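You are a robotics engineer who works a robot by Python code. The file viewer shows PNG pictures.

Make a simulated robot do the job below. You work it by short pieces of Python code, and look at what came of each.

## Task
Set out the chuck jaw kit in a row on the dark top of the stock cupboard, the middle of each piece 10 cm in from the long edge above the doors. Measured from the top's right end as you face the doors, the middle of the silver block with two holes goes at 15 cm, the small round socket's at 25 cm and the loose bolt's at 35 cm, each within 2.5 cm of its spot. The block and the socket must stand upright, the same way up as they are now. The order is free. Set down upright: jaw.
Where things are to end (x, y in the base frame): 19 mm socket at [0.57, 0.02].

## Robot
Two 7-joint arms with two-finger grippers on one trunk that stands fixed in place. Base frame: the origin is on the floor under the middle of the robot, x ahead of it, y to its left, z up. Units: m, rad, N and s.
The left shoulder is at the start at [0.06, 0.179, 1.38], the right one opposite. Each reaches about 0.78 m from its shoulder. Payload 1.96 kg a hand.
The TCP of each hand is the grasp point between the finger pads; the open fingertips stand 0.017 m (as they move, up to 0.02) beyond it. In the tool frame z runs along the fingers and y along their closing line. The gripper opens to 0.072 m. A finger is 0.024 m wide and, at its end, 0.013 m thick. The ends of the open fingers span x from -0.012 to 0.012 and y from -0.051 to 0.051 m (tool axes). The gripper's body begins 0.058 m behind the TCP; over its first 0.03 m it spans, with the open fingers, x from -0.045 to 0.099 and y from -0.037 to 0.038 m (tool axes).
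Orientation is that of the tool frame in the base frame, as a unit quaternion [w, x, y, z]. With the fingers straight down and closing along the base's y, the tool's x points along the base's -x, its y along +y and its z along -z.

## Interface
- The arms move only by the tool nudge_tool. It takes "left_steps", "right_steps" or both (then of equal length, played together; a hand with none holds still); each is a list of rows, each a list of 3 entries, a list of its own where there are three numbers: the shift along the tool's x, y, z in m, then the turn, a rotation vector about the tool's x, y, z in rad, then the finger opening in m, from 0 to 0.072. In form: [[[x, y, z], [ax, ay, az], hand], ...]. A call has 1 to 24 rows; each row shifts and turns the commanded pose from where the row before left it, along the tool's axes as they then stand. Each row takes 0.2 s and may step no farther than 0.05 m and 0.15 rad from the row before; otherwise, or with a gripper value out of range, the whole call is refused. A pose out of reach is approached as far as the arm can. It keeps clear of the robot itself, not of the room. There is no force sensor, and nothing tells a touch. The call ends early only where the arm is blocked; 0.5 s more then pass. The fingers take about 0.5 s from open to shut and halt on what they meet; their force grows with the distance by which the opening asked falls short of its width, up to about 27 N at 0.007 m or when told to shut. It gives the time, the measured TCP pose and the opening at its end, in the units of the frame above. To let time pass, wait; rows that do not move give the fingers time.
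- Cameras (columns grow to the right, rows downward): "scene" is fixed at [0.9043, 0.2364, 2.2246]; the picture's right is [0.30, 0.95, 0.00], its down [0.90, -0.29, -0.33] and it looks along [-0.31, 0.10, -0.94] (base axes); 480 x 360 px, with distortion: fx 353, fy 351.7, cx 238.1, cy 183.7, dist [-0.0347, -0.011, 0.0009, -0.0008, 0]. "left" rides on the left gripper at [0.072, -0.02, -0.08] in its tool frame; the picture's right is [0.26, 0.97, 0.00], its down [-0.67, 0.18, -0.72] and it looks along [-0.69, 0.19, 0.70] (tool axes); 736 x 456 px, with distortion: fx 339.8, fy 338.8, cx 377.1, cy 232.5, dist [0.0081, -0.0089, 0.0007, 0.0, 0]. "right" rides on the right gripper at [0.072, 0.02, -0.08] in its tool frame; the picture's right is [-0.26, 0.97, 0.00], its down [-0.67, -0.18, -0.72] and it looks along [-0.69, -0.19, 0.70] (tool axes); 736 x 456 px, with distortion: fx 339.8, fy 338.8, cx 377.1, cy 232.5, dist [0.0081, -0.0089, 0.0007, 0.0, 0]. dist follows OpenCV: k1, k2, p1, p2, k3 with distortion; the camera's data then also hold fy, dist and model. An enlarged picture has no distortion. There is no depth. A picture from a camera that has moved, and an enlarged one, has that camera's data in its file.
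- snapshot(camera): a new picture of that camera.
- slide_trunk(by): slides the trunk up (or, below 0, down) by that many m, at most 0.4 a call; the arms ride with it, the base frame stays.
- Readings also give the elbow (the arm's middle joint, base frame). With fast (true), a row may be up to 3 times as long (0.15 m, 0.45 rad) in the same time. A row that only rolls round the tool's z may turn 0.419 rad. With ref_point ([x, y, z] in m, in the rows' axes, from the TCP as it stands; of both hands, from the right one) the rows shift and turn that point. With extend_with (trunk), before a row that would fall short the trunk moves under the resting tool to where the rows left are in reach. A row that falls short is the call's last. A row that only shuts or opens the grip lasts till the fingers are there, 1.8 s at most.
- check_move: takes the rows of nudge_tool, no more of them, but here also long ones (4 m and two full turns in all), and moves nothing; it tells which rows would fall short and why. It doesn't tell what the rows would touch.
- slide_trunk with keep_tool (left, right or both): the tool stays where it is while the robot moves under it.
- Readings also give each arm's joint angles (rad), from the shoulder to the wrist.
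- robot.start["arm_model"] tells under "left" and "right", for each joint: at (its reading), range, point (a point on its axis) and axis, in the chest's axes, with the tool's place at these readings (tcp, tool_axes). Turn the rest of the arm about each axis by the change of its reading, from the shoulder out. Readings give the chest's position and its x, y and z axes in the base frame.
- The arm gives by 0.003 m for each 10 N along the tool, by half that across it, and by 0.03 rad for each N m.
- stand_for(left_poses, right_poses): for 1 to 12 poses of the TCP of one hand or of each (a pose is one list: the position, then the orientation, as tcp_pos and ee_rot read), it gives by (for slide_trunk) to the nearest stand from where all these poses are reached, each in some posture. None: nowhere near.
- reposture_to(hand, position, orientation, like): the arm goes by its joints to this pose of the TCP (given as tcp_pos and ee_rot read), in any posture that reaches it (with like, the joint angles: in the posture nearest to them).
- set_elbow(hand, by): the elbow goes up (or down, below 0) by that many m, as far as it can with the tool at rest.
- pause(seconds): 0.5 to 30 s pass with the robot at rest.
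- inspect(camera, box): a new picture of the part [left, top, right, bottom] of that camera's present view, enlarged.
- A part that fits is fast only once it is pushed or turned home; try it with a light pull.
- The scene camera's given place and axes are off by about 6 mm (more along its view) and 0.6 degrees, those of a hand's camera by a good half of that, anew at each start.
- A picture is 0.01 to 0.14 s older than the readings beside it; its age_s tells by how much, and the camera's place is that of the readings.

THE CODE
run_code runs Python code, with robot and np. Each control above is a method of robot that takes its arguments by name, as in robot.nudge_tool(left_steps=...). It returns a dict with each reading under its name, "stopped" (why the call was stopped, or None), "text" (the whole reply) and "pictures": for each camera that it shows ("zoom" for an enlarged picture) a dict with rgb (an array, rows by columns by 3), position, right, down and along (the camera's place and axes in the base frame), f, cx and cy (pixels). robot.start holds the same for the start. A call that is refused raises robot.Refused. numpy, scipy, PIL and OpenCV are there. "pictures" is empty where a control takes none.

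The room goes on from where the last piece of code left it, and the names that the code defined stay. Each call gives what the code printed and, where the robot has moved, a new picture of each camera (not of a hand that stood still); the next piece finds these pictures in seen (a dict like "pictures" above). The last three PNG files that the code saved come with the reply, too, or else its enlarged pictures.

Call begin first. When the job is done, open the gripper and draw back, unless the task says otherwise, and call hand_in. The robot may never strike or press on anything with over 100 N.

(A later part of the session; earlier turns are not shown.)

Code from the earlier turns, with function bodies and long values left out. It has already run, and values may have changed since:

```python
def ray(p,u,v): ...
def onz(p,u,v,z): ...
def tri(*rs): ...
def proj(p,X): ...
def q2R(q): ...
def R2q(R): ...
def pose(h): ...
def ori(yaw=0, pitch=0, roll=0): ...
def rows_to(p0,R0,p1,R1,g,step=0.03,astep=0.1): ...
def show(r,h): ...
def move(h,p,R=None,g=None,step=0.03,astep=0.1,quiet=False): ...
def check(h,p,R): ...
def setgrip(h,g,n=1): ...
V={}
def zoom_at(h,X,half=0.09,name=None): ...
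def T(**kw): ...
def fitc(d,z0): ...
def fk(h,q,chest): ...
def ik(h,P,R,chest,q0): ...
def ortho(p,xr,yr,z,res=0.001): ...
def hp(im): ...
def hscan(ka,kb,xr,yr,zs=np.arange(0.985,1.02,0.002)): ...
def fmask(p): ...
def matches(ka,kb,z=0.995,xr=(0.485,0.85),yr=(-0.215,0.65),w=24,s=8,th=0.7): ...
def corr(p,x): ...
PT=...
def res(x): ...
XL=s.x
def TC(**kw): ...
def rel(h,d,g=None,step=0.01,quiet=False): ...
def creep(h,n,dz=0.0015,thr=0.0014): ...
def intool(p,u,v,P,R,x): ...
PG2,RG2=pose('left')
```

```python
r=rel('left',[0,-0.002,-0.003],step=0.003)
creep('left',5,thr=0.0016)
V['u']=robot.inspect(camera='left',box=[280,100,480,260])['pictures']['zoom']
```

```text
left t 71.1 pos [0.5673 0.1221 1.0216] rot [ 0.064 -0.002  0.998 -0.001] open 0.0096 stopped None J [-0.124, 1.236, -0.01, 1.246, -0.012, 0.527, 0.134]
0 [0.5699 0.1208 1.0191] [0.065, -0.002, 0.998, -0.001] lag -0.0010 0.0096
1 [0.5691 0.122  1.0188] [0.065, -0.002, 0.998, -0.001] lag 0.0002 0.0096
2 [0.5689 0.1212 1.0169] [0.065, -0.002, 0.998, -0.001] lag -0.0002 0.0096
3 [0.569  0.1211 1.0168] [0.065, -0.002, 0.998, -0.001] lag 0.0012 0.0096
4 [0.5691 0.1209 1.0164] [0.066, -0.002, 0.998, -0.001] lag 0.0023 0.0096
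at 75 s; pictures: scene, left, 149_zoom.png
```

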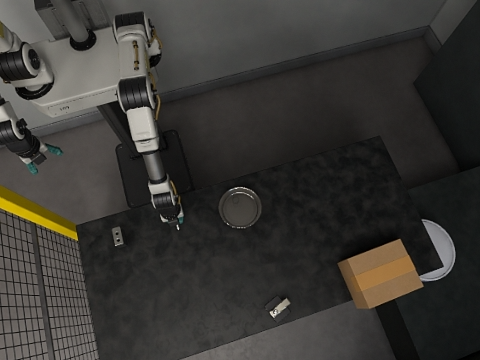

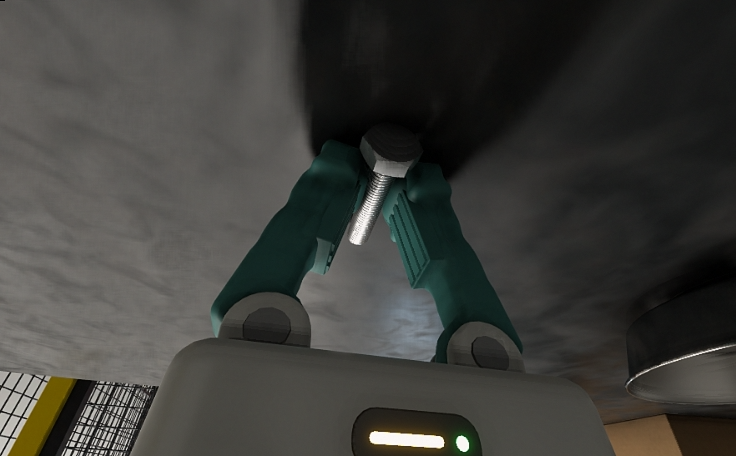

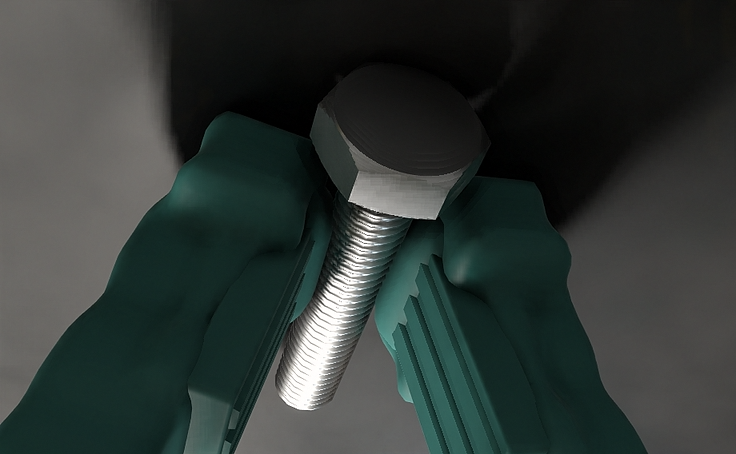

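```python
r=rel('left',[0,0,0.003])
r=setgrip('left',0.014)
r=setgrip('left',0.030)
r=rel('left',[0,0,0.02],step=0.005)
r=rel('left',[0,0,0.055],step=0.015)
V['v']=robot.snapshot(camera='left')['pictures']['left']
```

```text
left t 75.5 pos [0.5691 0.1209 1.0165] rot [ 0.066 -0.002  0.998 -0.001] open 0.0096 stopped None J [-0.124, 1.25, -0.009, 1.237, -0.01, 0.52, 0.133]
left t 76.3 pos [0.5668 0.1205 1.0163] rot [ 0.065 -0.002  0.998 -0.001] open 0.0141 stopped None J [-0.124, 1.25, -0.01, 1.241, -0.012, 0.52, 0.134]
left t 77.1 pos [0.5681 0.121  1.0172] rot [ 0.064 -0.002  0.998  0.   ] open 0.0297 stopped None J [-0.124, 1.253, -0.01, 1.232, -0.01, 0.529, 0.134]
left t 78.5 pos [0.5667 0.1212 1.0365] rot [ 0.064 -0.002  0.998  0.   ] open 0.03 stopped None J [-0.126, 1.19, -0.01, 1.283, -0.01, 0.538, 0.136]
left t 79.8 pos [0.5691 0.1199 1.0896] rot [ 0.064 -0.002  0.998  0.   ] open 0.03 stopped None J [-0.126, 1.038, -0.01, 1.372, -0.01, 0.602, 0.133]
at 80 s; pictures: scene, left
```

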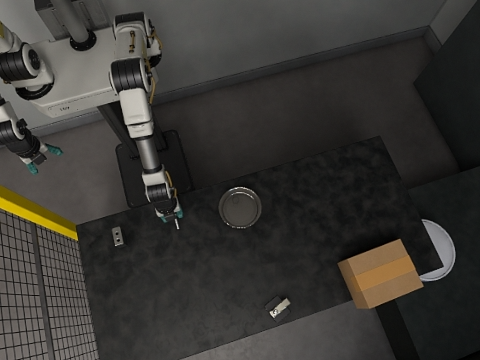

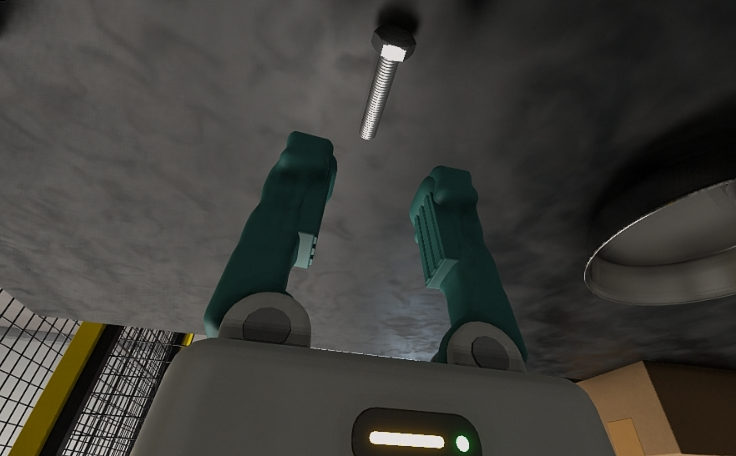

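```python
c=corr(V['v'],XL); print('bolt',onz(c,393,52,1.0092),onz(c,367,134,0.9965))
RK=ori(7,-3)
print(check('left',[0.56,0.34,1.09],RK))
r=move('left',[0.555,0.34,1.095],RK,g=0.027)
r=move('left',[0.558,0.3435,1.065],RK,step=0.008)
z=zoom_at('left',[0.5644,0.3443,1.018],half=0.022,name='w')
```

```text
bolt [0.5493 0.1192 1.0092] [0.6028 0.1201 0.9965]
every row is in reach
left t 82.7 pos [0.5539 0.3377 1.0975] rot [ 0.027 -0.062  0.998  0.003] open 0.0269 stopped None J [0.316, 1.082, 0.0, 1.241, 0.012, 0.763, -0.199]
left t 84.3 pos [0.5579 0.3457 1.0657] rot [ 0.024 -0.063  0.998 -0.001] open 0.0269 stopped None J [0.335, 1.199, 0.005, 1.138, 0.016, 0.757, -0.218]
at 84 s; pictures: scene, left, 162_zoom.png
```

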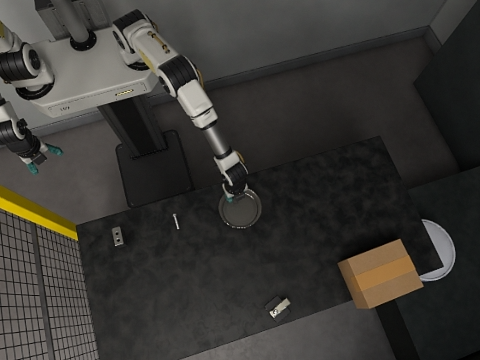

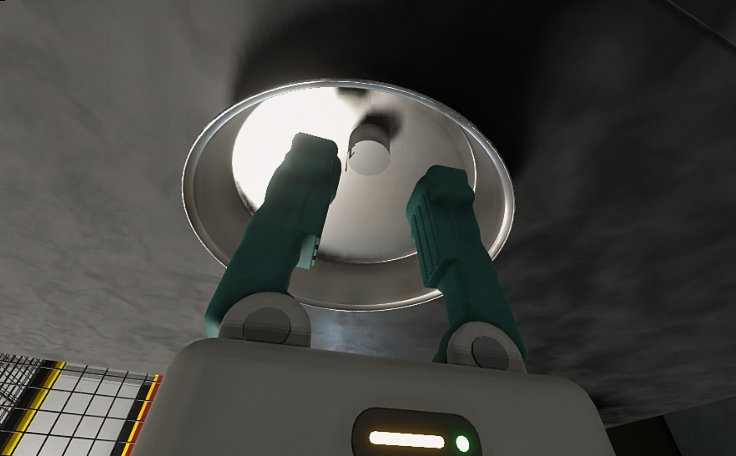

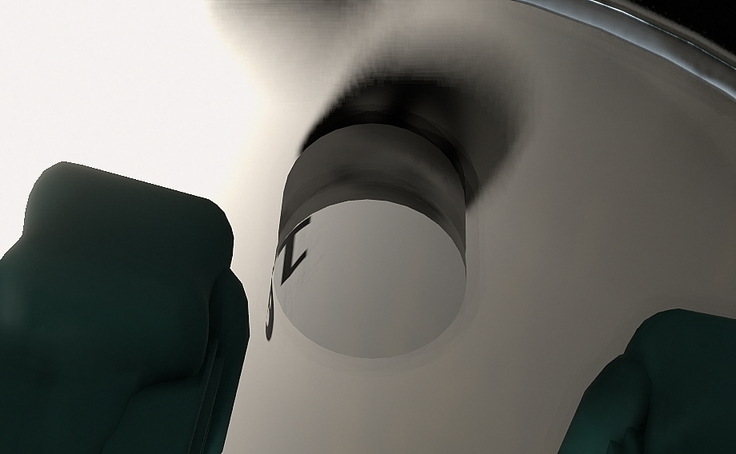

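```python
print('sock',TC(**PT['sock'],w=(370,279)))
c=corr(V['w'],XL)
pts=[onz(c,u,v,1.0205) for u,v in [(274,279),(466,279),(370,200),(370,358)]];print(pts)
print('1',TC(b2=(438,138),w=(297,250),l2=(481,152),m=(535,120)))
print('9',TC(b2=(421,147),w=(269,315),c=(305,210)))
o,d=ray(c,370,124); t=(pts[2][0]-o[0])/d[0]; print('bottom',o+t*d)
```

```text
sock (array([0.5643, 0.3443, 1.0207]), array([0.7, 0.7, 0.5, 0.6, 0.5]))
[array([0.5686, 0.336 , 1.0205]), array([0.5615, 0.3528, 1.0205]), array([0.557 , 0.3413, 1.0205]), array([0.5739, 0.3478, 1.0205])]
1 (array([0.5629, 0.3366, 1.023 ]), array([0.1, 0.1, 0.4, 0.5]))
9 (array([0.5674, 0.3352, 1.0259]), array([0.7, 1.2, 0.5]))
bottom [0.557  0.3409 1.008 ]
at 84 s; pictures: none, as the robot has not moved
```

```python
r=rel('left',[0.006,-0.0008,-0.015],step=0.005)
V['x']=robot.inspect(camera='left',box=[280,90,480,250])['pictures']['zoom']
print(onz(corr(V['x'],XL),*proj(corr(V['x'],XL),[0.5643,0.3443,1.0207]),1.0207),proj(corr(V['x'],XL),[0.5643,0.3443,1.0207]))
```

```text
left t 85.4 pos [0.5626 0.3446 1.049 ] rot [ 0.024 -0.063  0.998 -0.001] open 0.0269 stopped None J [0.33, 1.265, 0.005, 1.063, 0.016, 0.766, -0.213]
[0.5643 0.3443 1.0207] [357.8259 236.269 ]
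at 85 s; pictures: scene, left, 165_zoom.png
```

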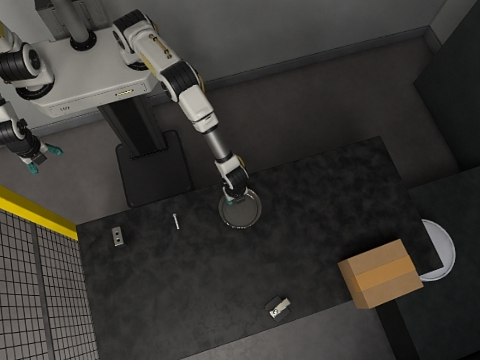

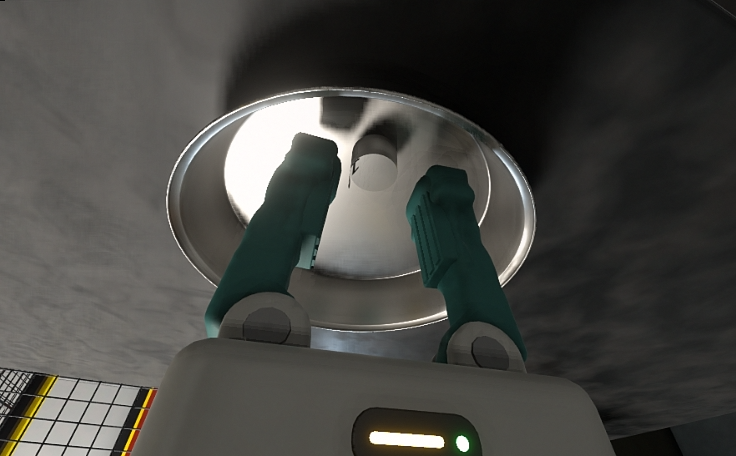

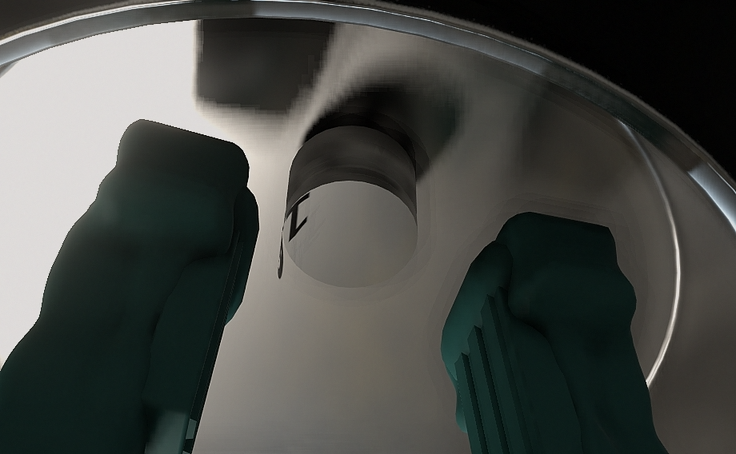

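```python
r=rel('left',[0.0008,-0.001,-0.012],step=0.003)
r=rel('left',[0,0,-0.005],step=0.002)
V['y']=robot.inspect(camera='left',box=[280,100,480,260])['pictures']['zoom']
```

```text
left t 86.8 pos [0.564  0.3448 1.0373] rot [ 0.025 -0.063  0.998 -0.001] open 0.0269 stopped None J [0.328, 1.302, 0.005, 1.031, 0.016, 0.759, -0.213]
left t 87.7 pos [0.5647 0.3451 1.0314] rot [ 0.025 -0.063  0.998 -0.001] open 0.0269 stopped None J [0.328, 1.321, 0.005, 1.014, 0.016, 0.757, -0.211]
at 88 s; pictures: scene, left, 169_zoom.png
```

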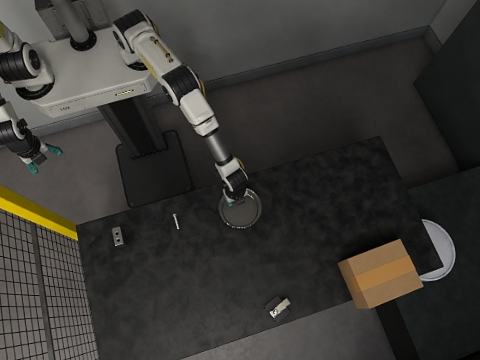

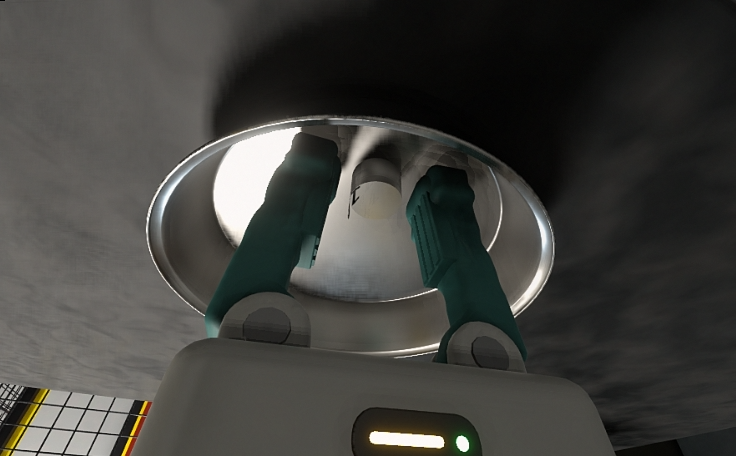

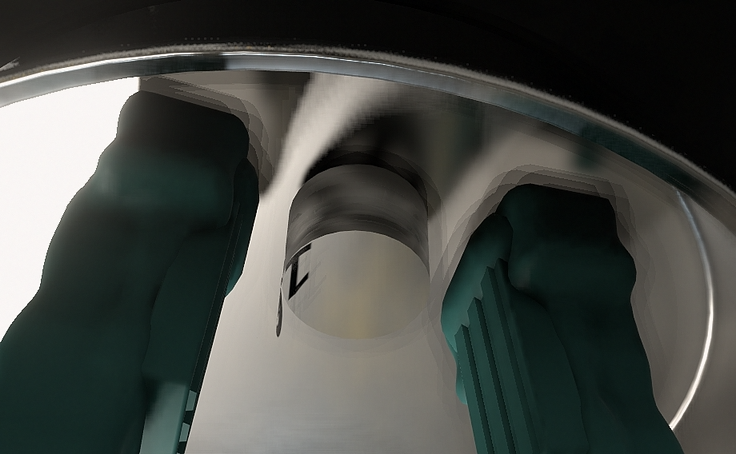

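```python
r=setgrip('left',0.022)
r=setgrip('left',0.017)
r=setgrip('left',0.008)
r=setgrip('left',0.008,2)
PG3,RG3=pose('left')
V['y1']=robot.inspect(camera='left',box=[280,100,480,260])['pictures']['zoom']
if 0.014<r['left_opening']<0.02:
    r=rel('left',[0,0,0.010],step=0.002)
    V['y2']=robot.inspect(camera='left',box=[280,100,480,260])['pictures']['zoom']
```

```text
left t 88.6 pos [0.564  0.3444 1.0317] rot [ 0.025 -0.062  0.998  0.002] open 0.0224 stopped None J [0.323, 1.321, 0.002, 1.018, 0.012, 0.752, -0.206]
left t 89.8 pos [0.5644 0.3455 1.0329] rot [ 0.024 -0.064  0.998  0.001] open 0.0186 stopped None J [0.325, 1.323, 0.002, 1.012, 0.014, 0.759, -0.208]
left t 90.3 pos [0.5644 0.3454 1.0329] rot [ 0.025 -0.061  0.998  0.   ] open 0.0181 stopped None J [0.325, 1.321, 0.003, 1.012, 0.012, 0.759, -0.211]
left t 90.8 pos [0.5644 0.3454 1.0328] rot [ 0.025 -0.061  0.998  0.001] open 0.0181 stopped None J [0.325, 1.321, 0.003, 1.012, 0.012, 0.757, -0.211]
left t 92.4 pos [0.5641 0.3449 1.042 ] rot [ 0.025 -0.061  0.998  0.001] open 0.0181 stopped None J [0.325, 1.288, 0.003, 1.042, 0.012, 0.763, -0.211]
at 92 s; pictures: scene, left, 175_zoom.png, 177_zoom.png
```

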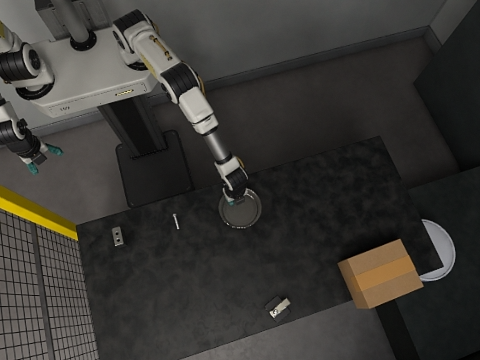

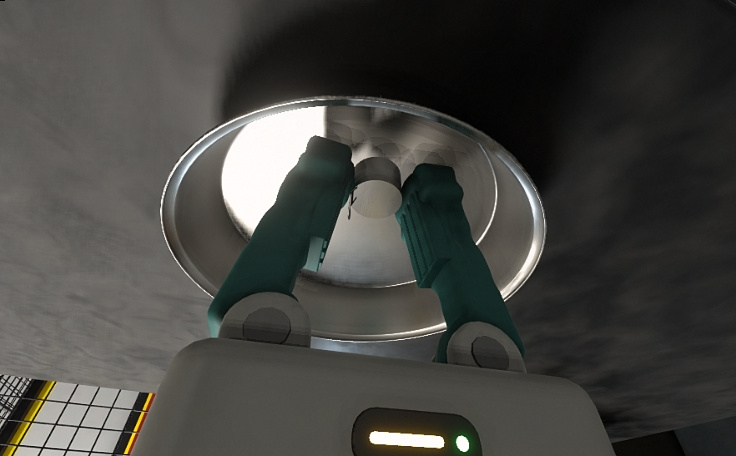

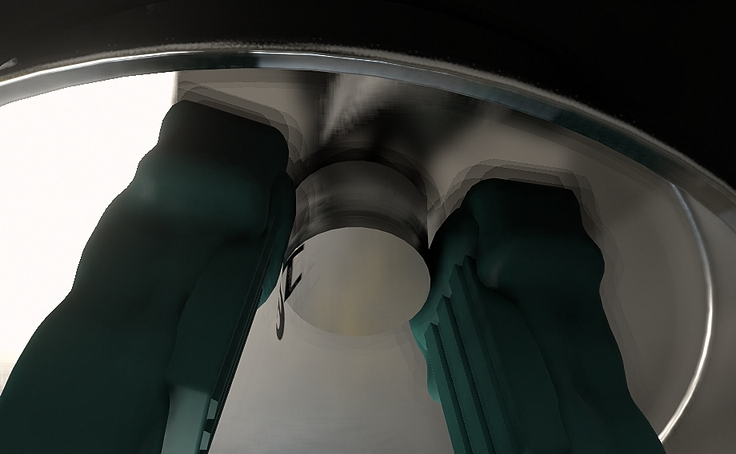

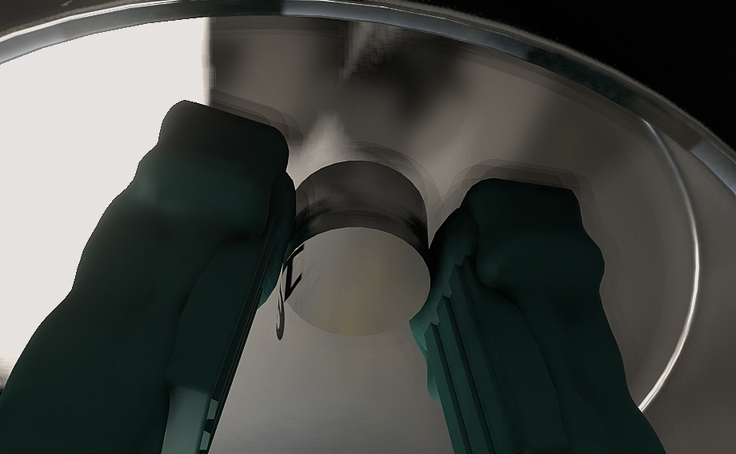

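```python
r=rel('left',[0,0,0.045],step=0.008)
print(check('left',[0.572,0.021,1.08],RG3))
r=move('left',[0.572,0.021,1.08],RG3,step=0.02)
r=move('left',[0.572,0.020,1.025],RG3,step=0.008)
V['y3']=robot.inspect(camera='left',box=[280,100,480,260])['pictures']['zoom']
```

```text
left t 94.0 pos [0.5663 0.3446 1.0867] rot [ 0.024 -0.061  0.998  0.001] open 0.0181 stopped None J [0.325, 1.164, 0.003, 1.121, 0.012, 0.808, -0.209]
every row is in reach
left t 98.8 pos [0.5699 0.0228 1.0808] rot [ 0.027 -0.06   0.998  0.   ] open 0.0181 stopped None J [-0.326, 1.182, -0.037, 1.108, 0.021, 0.799, 0.421]
left t 100.6 pos [0.5712 0.0192 1.0248] rot [ 0.026 -0.061  0.998  0.001] open 0.0181 stopped None J [-0.328, 1.361, -0.037, 0.958, 0.021, 0.771, 0.429]
at 101 s; pictures: scene, left, 183_zoom.png
```

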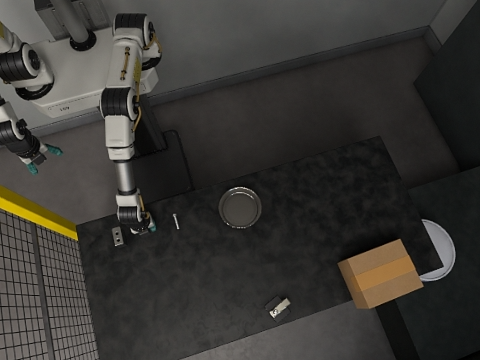

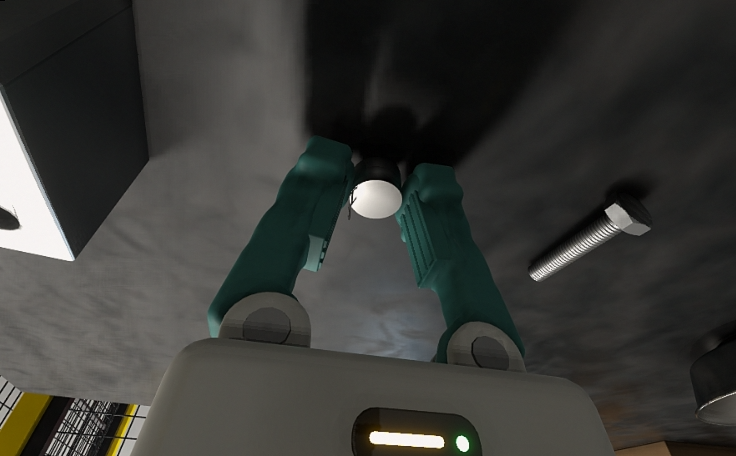

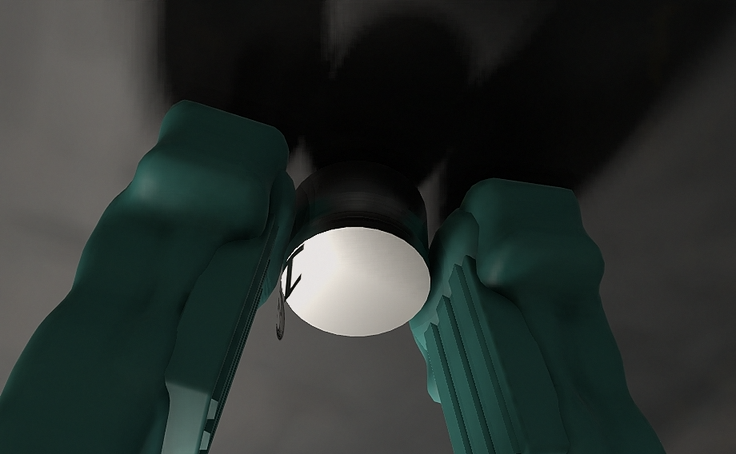

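```python
r=rel('left',[0.001,0.001,-0.004],step=0.002)
creep('left',5,dz=0.0013,thr=0.0014)
V['y4']=robot.inspect(camera='left',box=[280,100,480,260])['pictures']['zoom']
```

```text
left t 101.5 pos [0.5728 0.0194 1.0211] rot [ 0.026 -0.061  0.998  0.   ] open 0.0181 stopped None J [-0.325, 1.384, -0.037, 0.932, 0.021, 0.777, 0.426]
0 [0.5733 0.02   1.02  ] [0.026, -0.06, 0.998, 0.001] lag 0.0002 0.0181
1 [0.5737 0.021  1.0193] [0.026, -0.06, 0.998, 0.001] lag 0.0008 0.0181
2 [0.5733 0.0215 1.0192] [0.026, -0.06, 0.998, 0.001] lag 0.0020 0.0181
at 104 s; pictures: scene, left, 192_zoom.png
```

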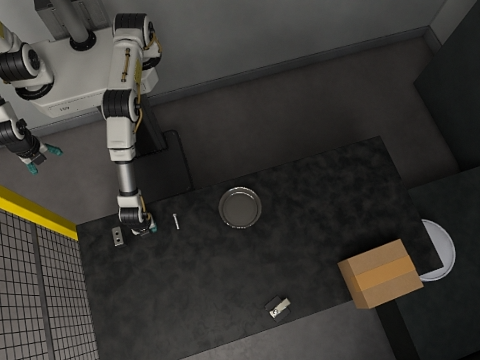

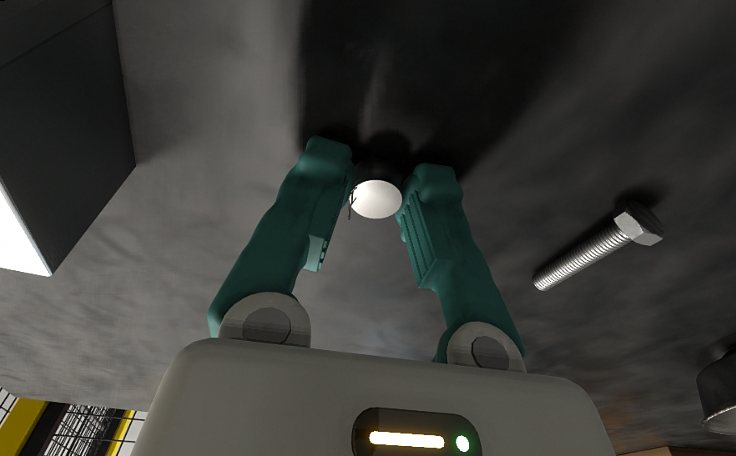

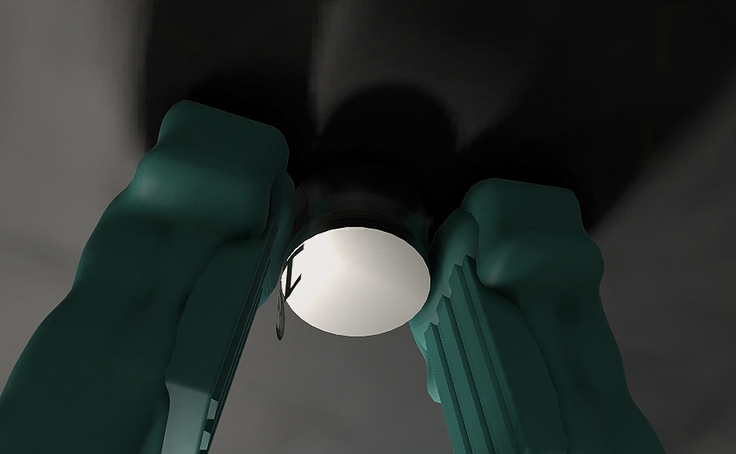

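```python
creep('left',1,dz=0.0013)
```

```text
0 [0.5733 0.0215 1.0192] [0.026, -0.06, 0.998, 0.001] lag 0.0013 0.0181
at 105 s; pictures: scene
```

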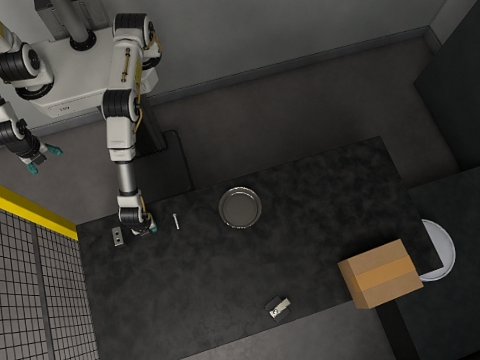

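```python
r=rel('left',[0,0,0.003])
r=setgrip('left',0.022)
r=setgrip('left',0.040)
r=rel('left',[0,0,0.025],step=0.005)
r=rel('left',[0,0,0.06],step=0.015)
r=move('left',[0.49,0.02,1.16],ori(0),g=0.072)
V['fin']=robot.snapshot(camera='left')['pictures']['left']
z=zoom_at('left',[0.573,0.021,1.0],half=0.03,name='fs')
V['fsc']=robot.inspect(camera='scene',box=[65,170,275,290])['pictures']['zoom']
```

```text
left t 105.0 pos [0.5727 0.0209 1.018 ] rot [ 0.025 -0.06   0.998  0.   ] open 0.0181 stopped None J [-0.325, 1.386, -0.037, 0.934, 0.021, 0.773, 0.426]
left t 105.9 pos [0.5732 0.0215 1.0203] rot [ 0.025 -0.06   0.998  0.   ] open 0.0216 stopped None J [-0.323, 1.389, -0.037, 0.923, 0.021, 0.782, 0.426]
left t 106.7 pos [0.5733 0.0212 1.0202] rot [ 0.025 -0.061  0.998  0.001] open 0.0396 stopped None J [-0.325, 1.393, -0.037, 0.92, 0.021, 0.784, 0.426]
left t 108.1 pos [0.5731 0.0196 1.0441] rot [ 0.025 -0.061  0.998  0.001] open 0.0396 stopped None J [-0.325, 1.311, -0.037, 0.991, 0.021, 0.792, 0.424]
left t 109.4 pos [0.5737 0.0201 1.1035] rot [ 0.025 -0.061  0.998  0.001] open 0.0396 stopped None J [-0.328, 1.14, -0.038, 1.101, 0.019, 0.852, 0.422]
left t 110.9 pos [0.4921 0.0195 1.1625] rot [ 0.003 -0.002  1.     0.   ] open 0.0714 stopped None J [-0.36, 0.768, -0.003, 1.597, -0.002, 0.773, 0.358]
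at 111 s; pictures: scene, left, 205_zoom.png, 206_zoom.png
```

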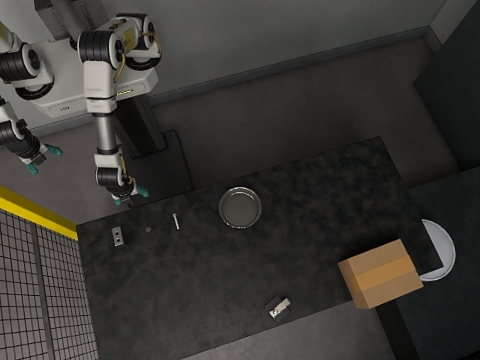

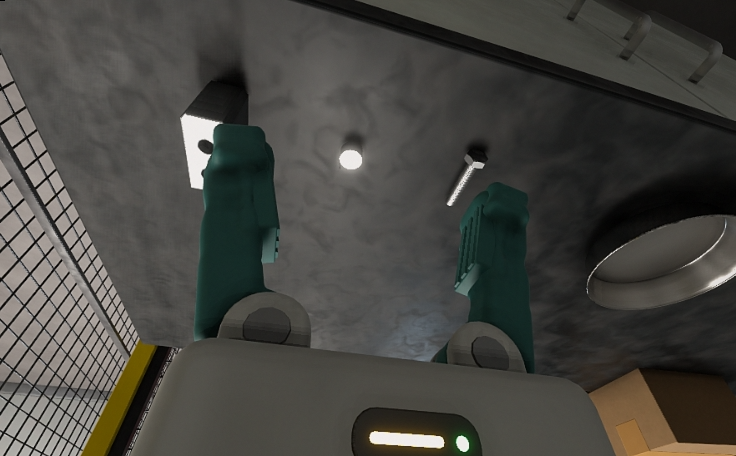

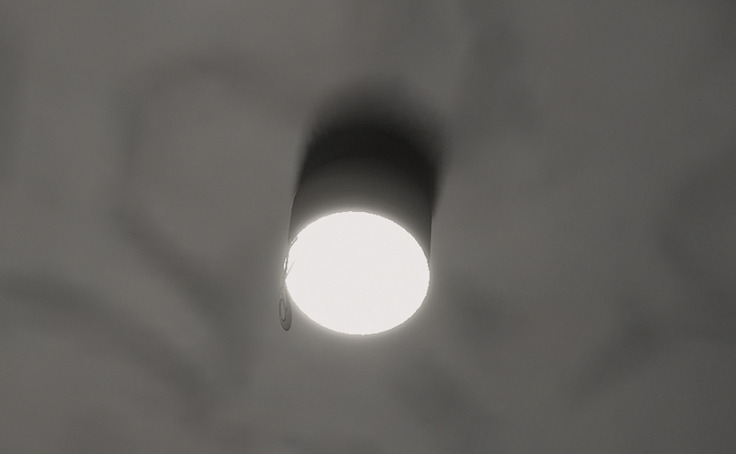

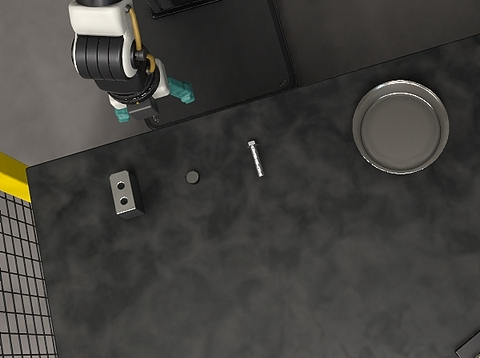

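```python
p=V['fsc'];zt=0.994
A=onz(p,27,168,zt);B=onz(p,480,35,zt);ey=(B-A)/np.linalg.norm(B-A);ex=np.array([ey[1],-ey[0],0])
print(A,B)
for n,uv,z in [('block',(122.5,192),zt+0.049),('socket',(193,177),zt+0.013),('bolt',(256.5,158.5),zt+0.007)]:
    X=onz(p,*uv,z);print(n,X,'in from edge %.3f along %.3f'%((X-A)@ex,(X-A)@ey))
print('socket by hand cam',onz(corr(V['fs'],XL),358,273,1.006),onz(V['fs'],358,273,1.008))
r=move('left',[0.42,0.25,1.25],ori(0))
r=robot.pause(seconds=2)
z=robot.inspect(camera='scene',box=[65,170,275,290])
```

```text
[ 0.4698 -0.2325  0.994 ] [0.4728 0.5194 0.994 ]
block [ 0.5664 -0.084   1.043 ] in from edge 0.096 along 0.149
socket [0.566  0.0146 1.007 ] in from edge 0.095 along 0.248
bolt [0.5657 0.1147 1.001 ] in from edge 0.095 along 0.348
socket by hand cam [0.5733 0.0197 1.006 ] [0.5745 0.0203 1.008 ]
left t 113.4 pos [0.4208 0.2509 1.2489] rot [-0.004  0.001  1.     0.001] open 0.0714 stopped None J [0.119, 0.307, -0.087, 2.019, 0.031, 0.822, -0.223]
at 115 s; pictures: scene, left, 210_zoom.png
```

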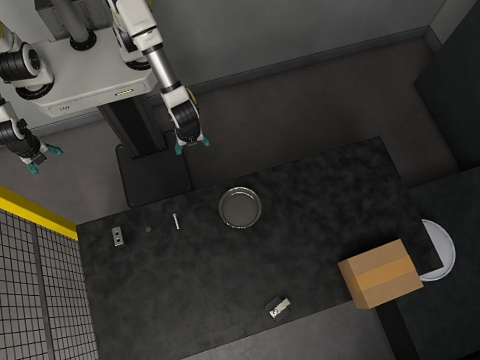

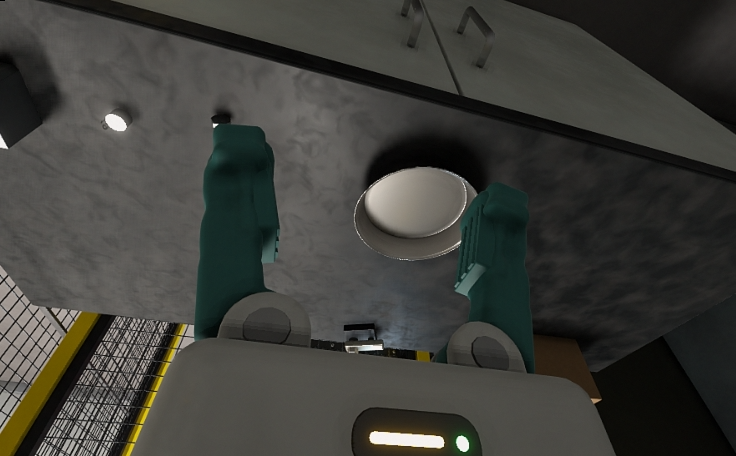

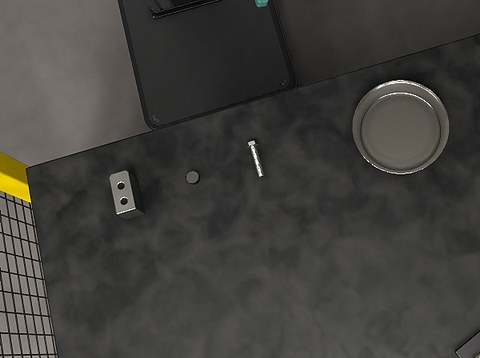

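Request:
hand_in()

```text
Handed in.
```

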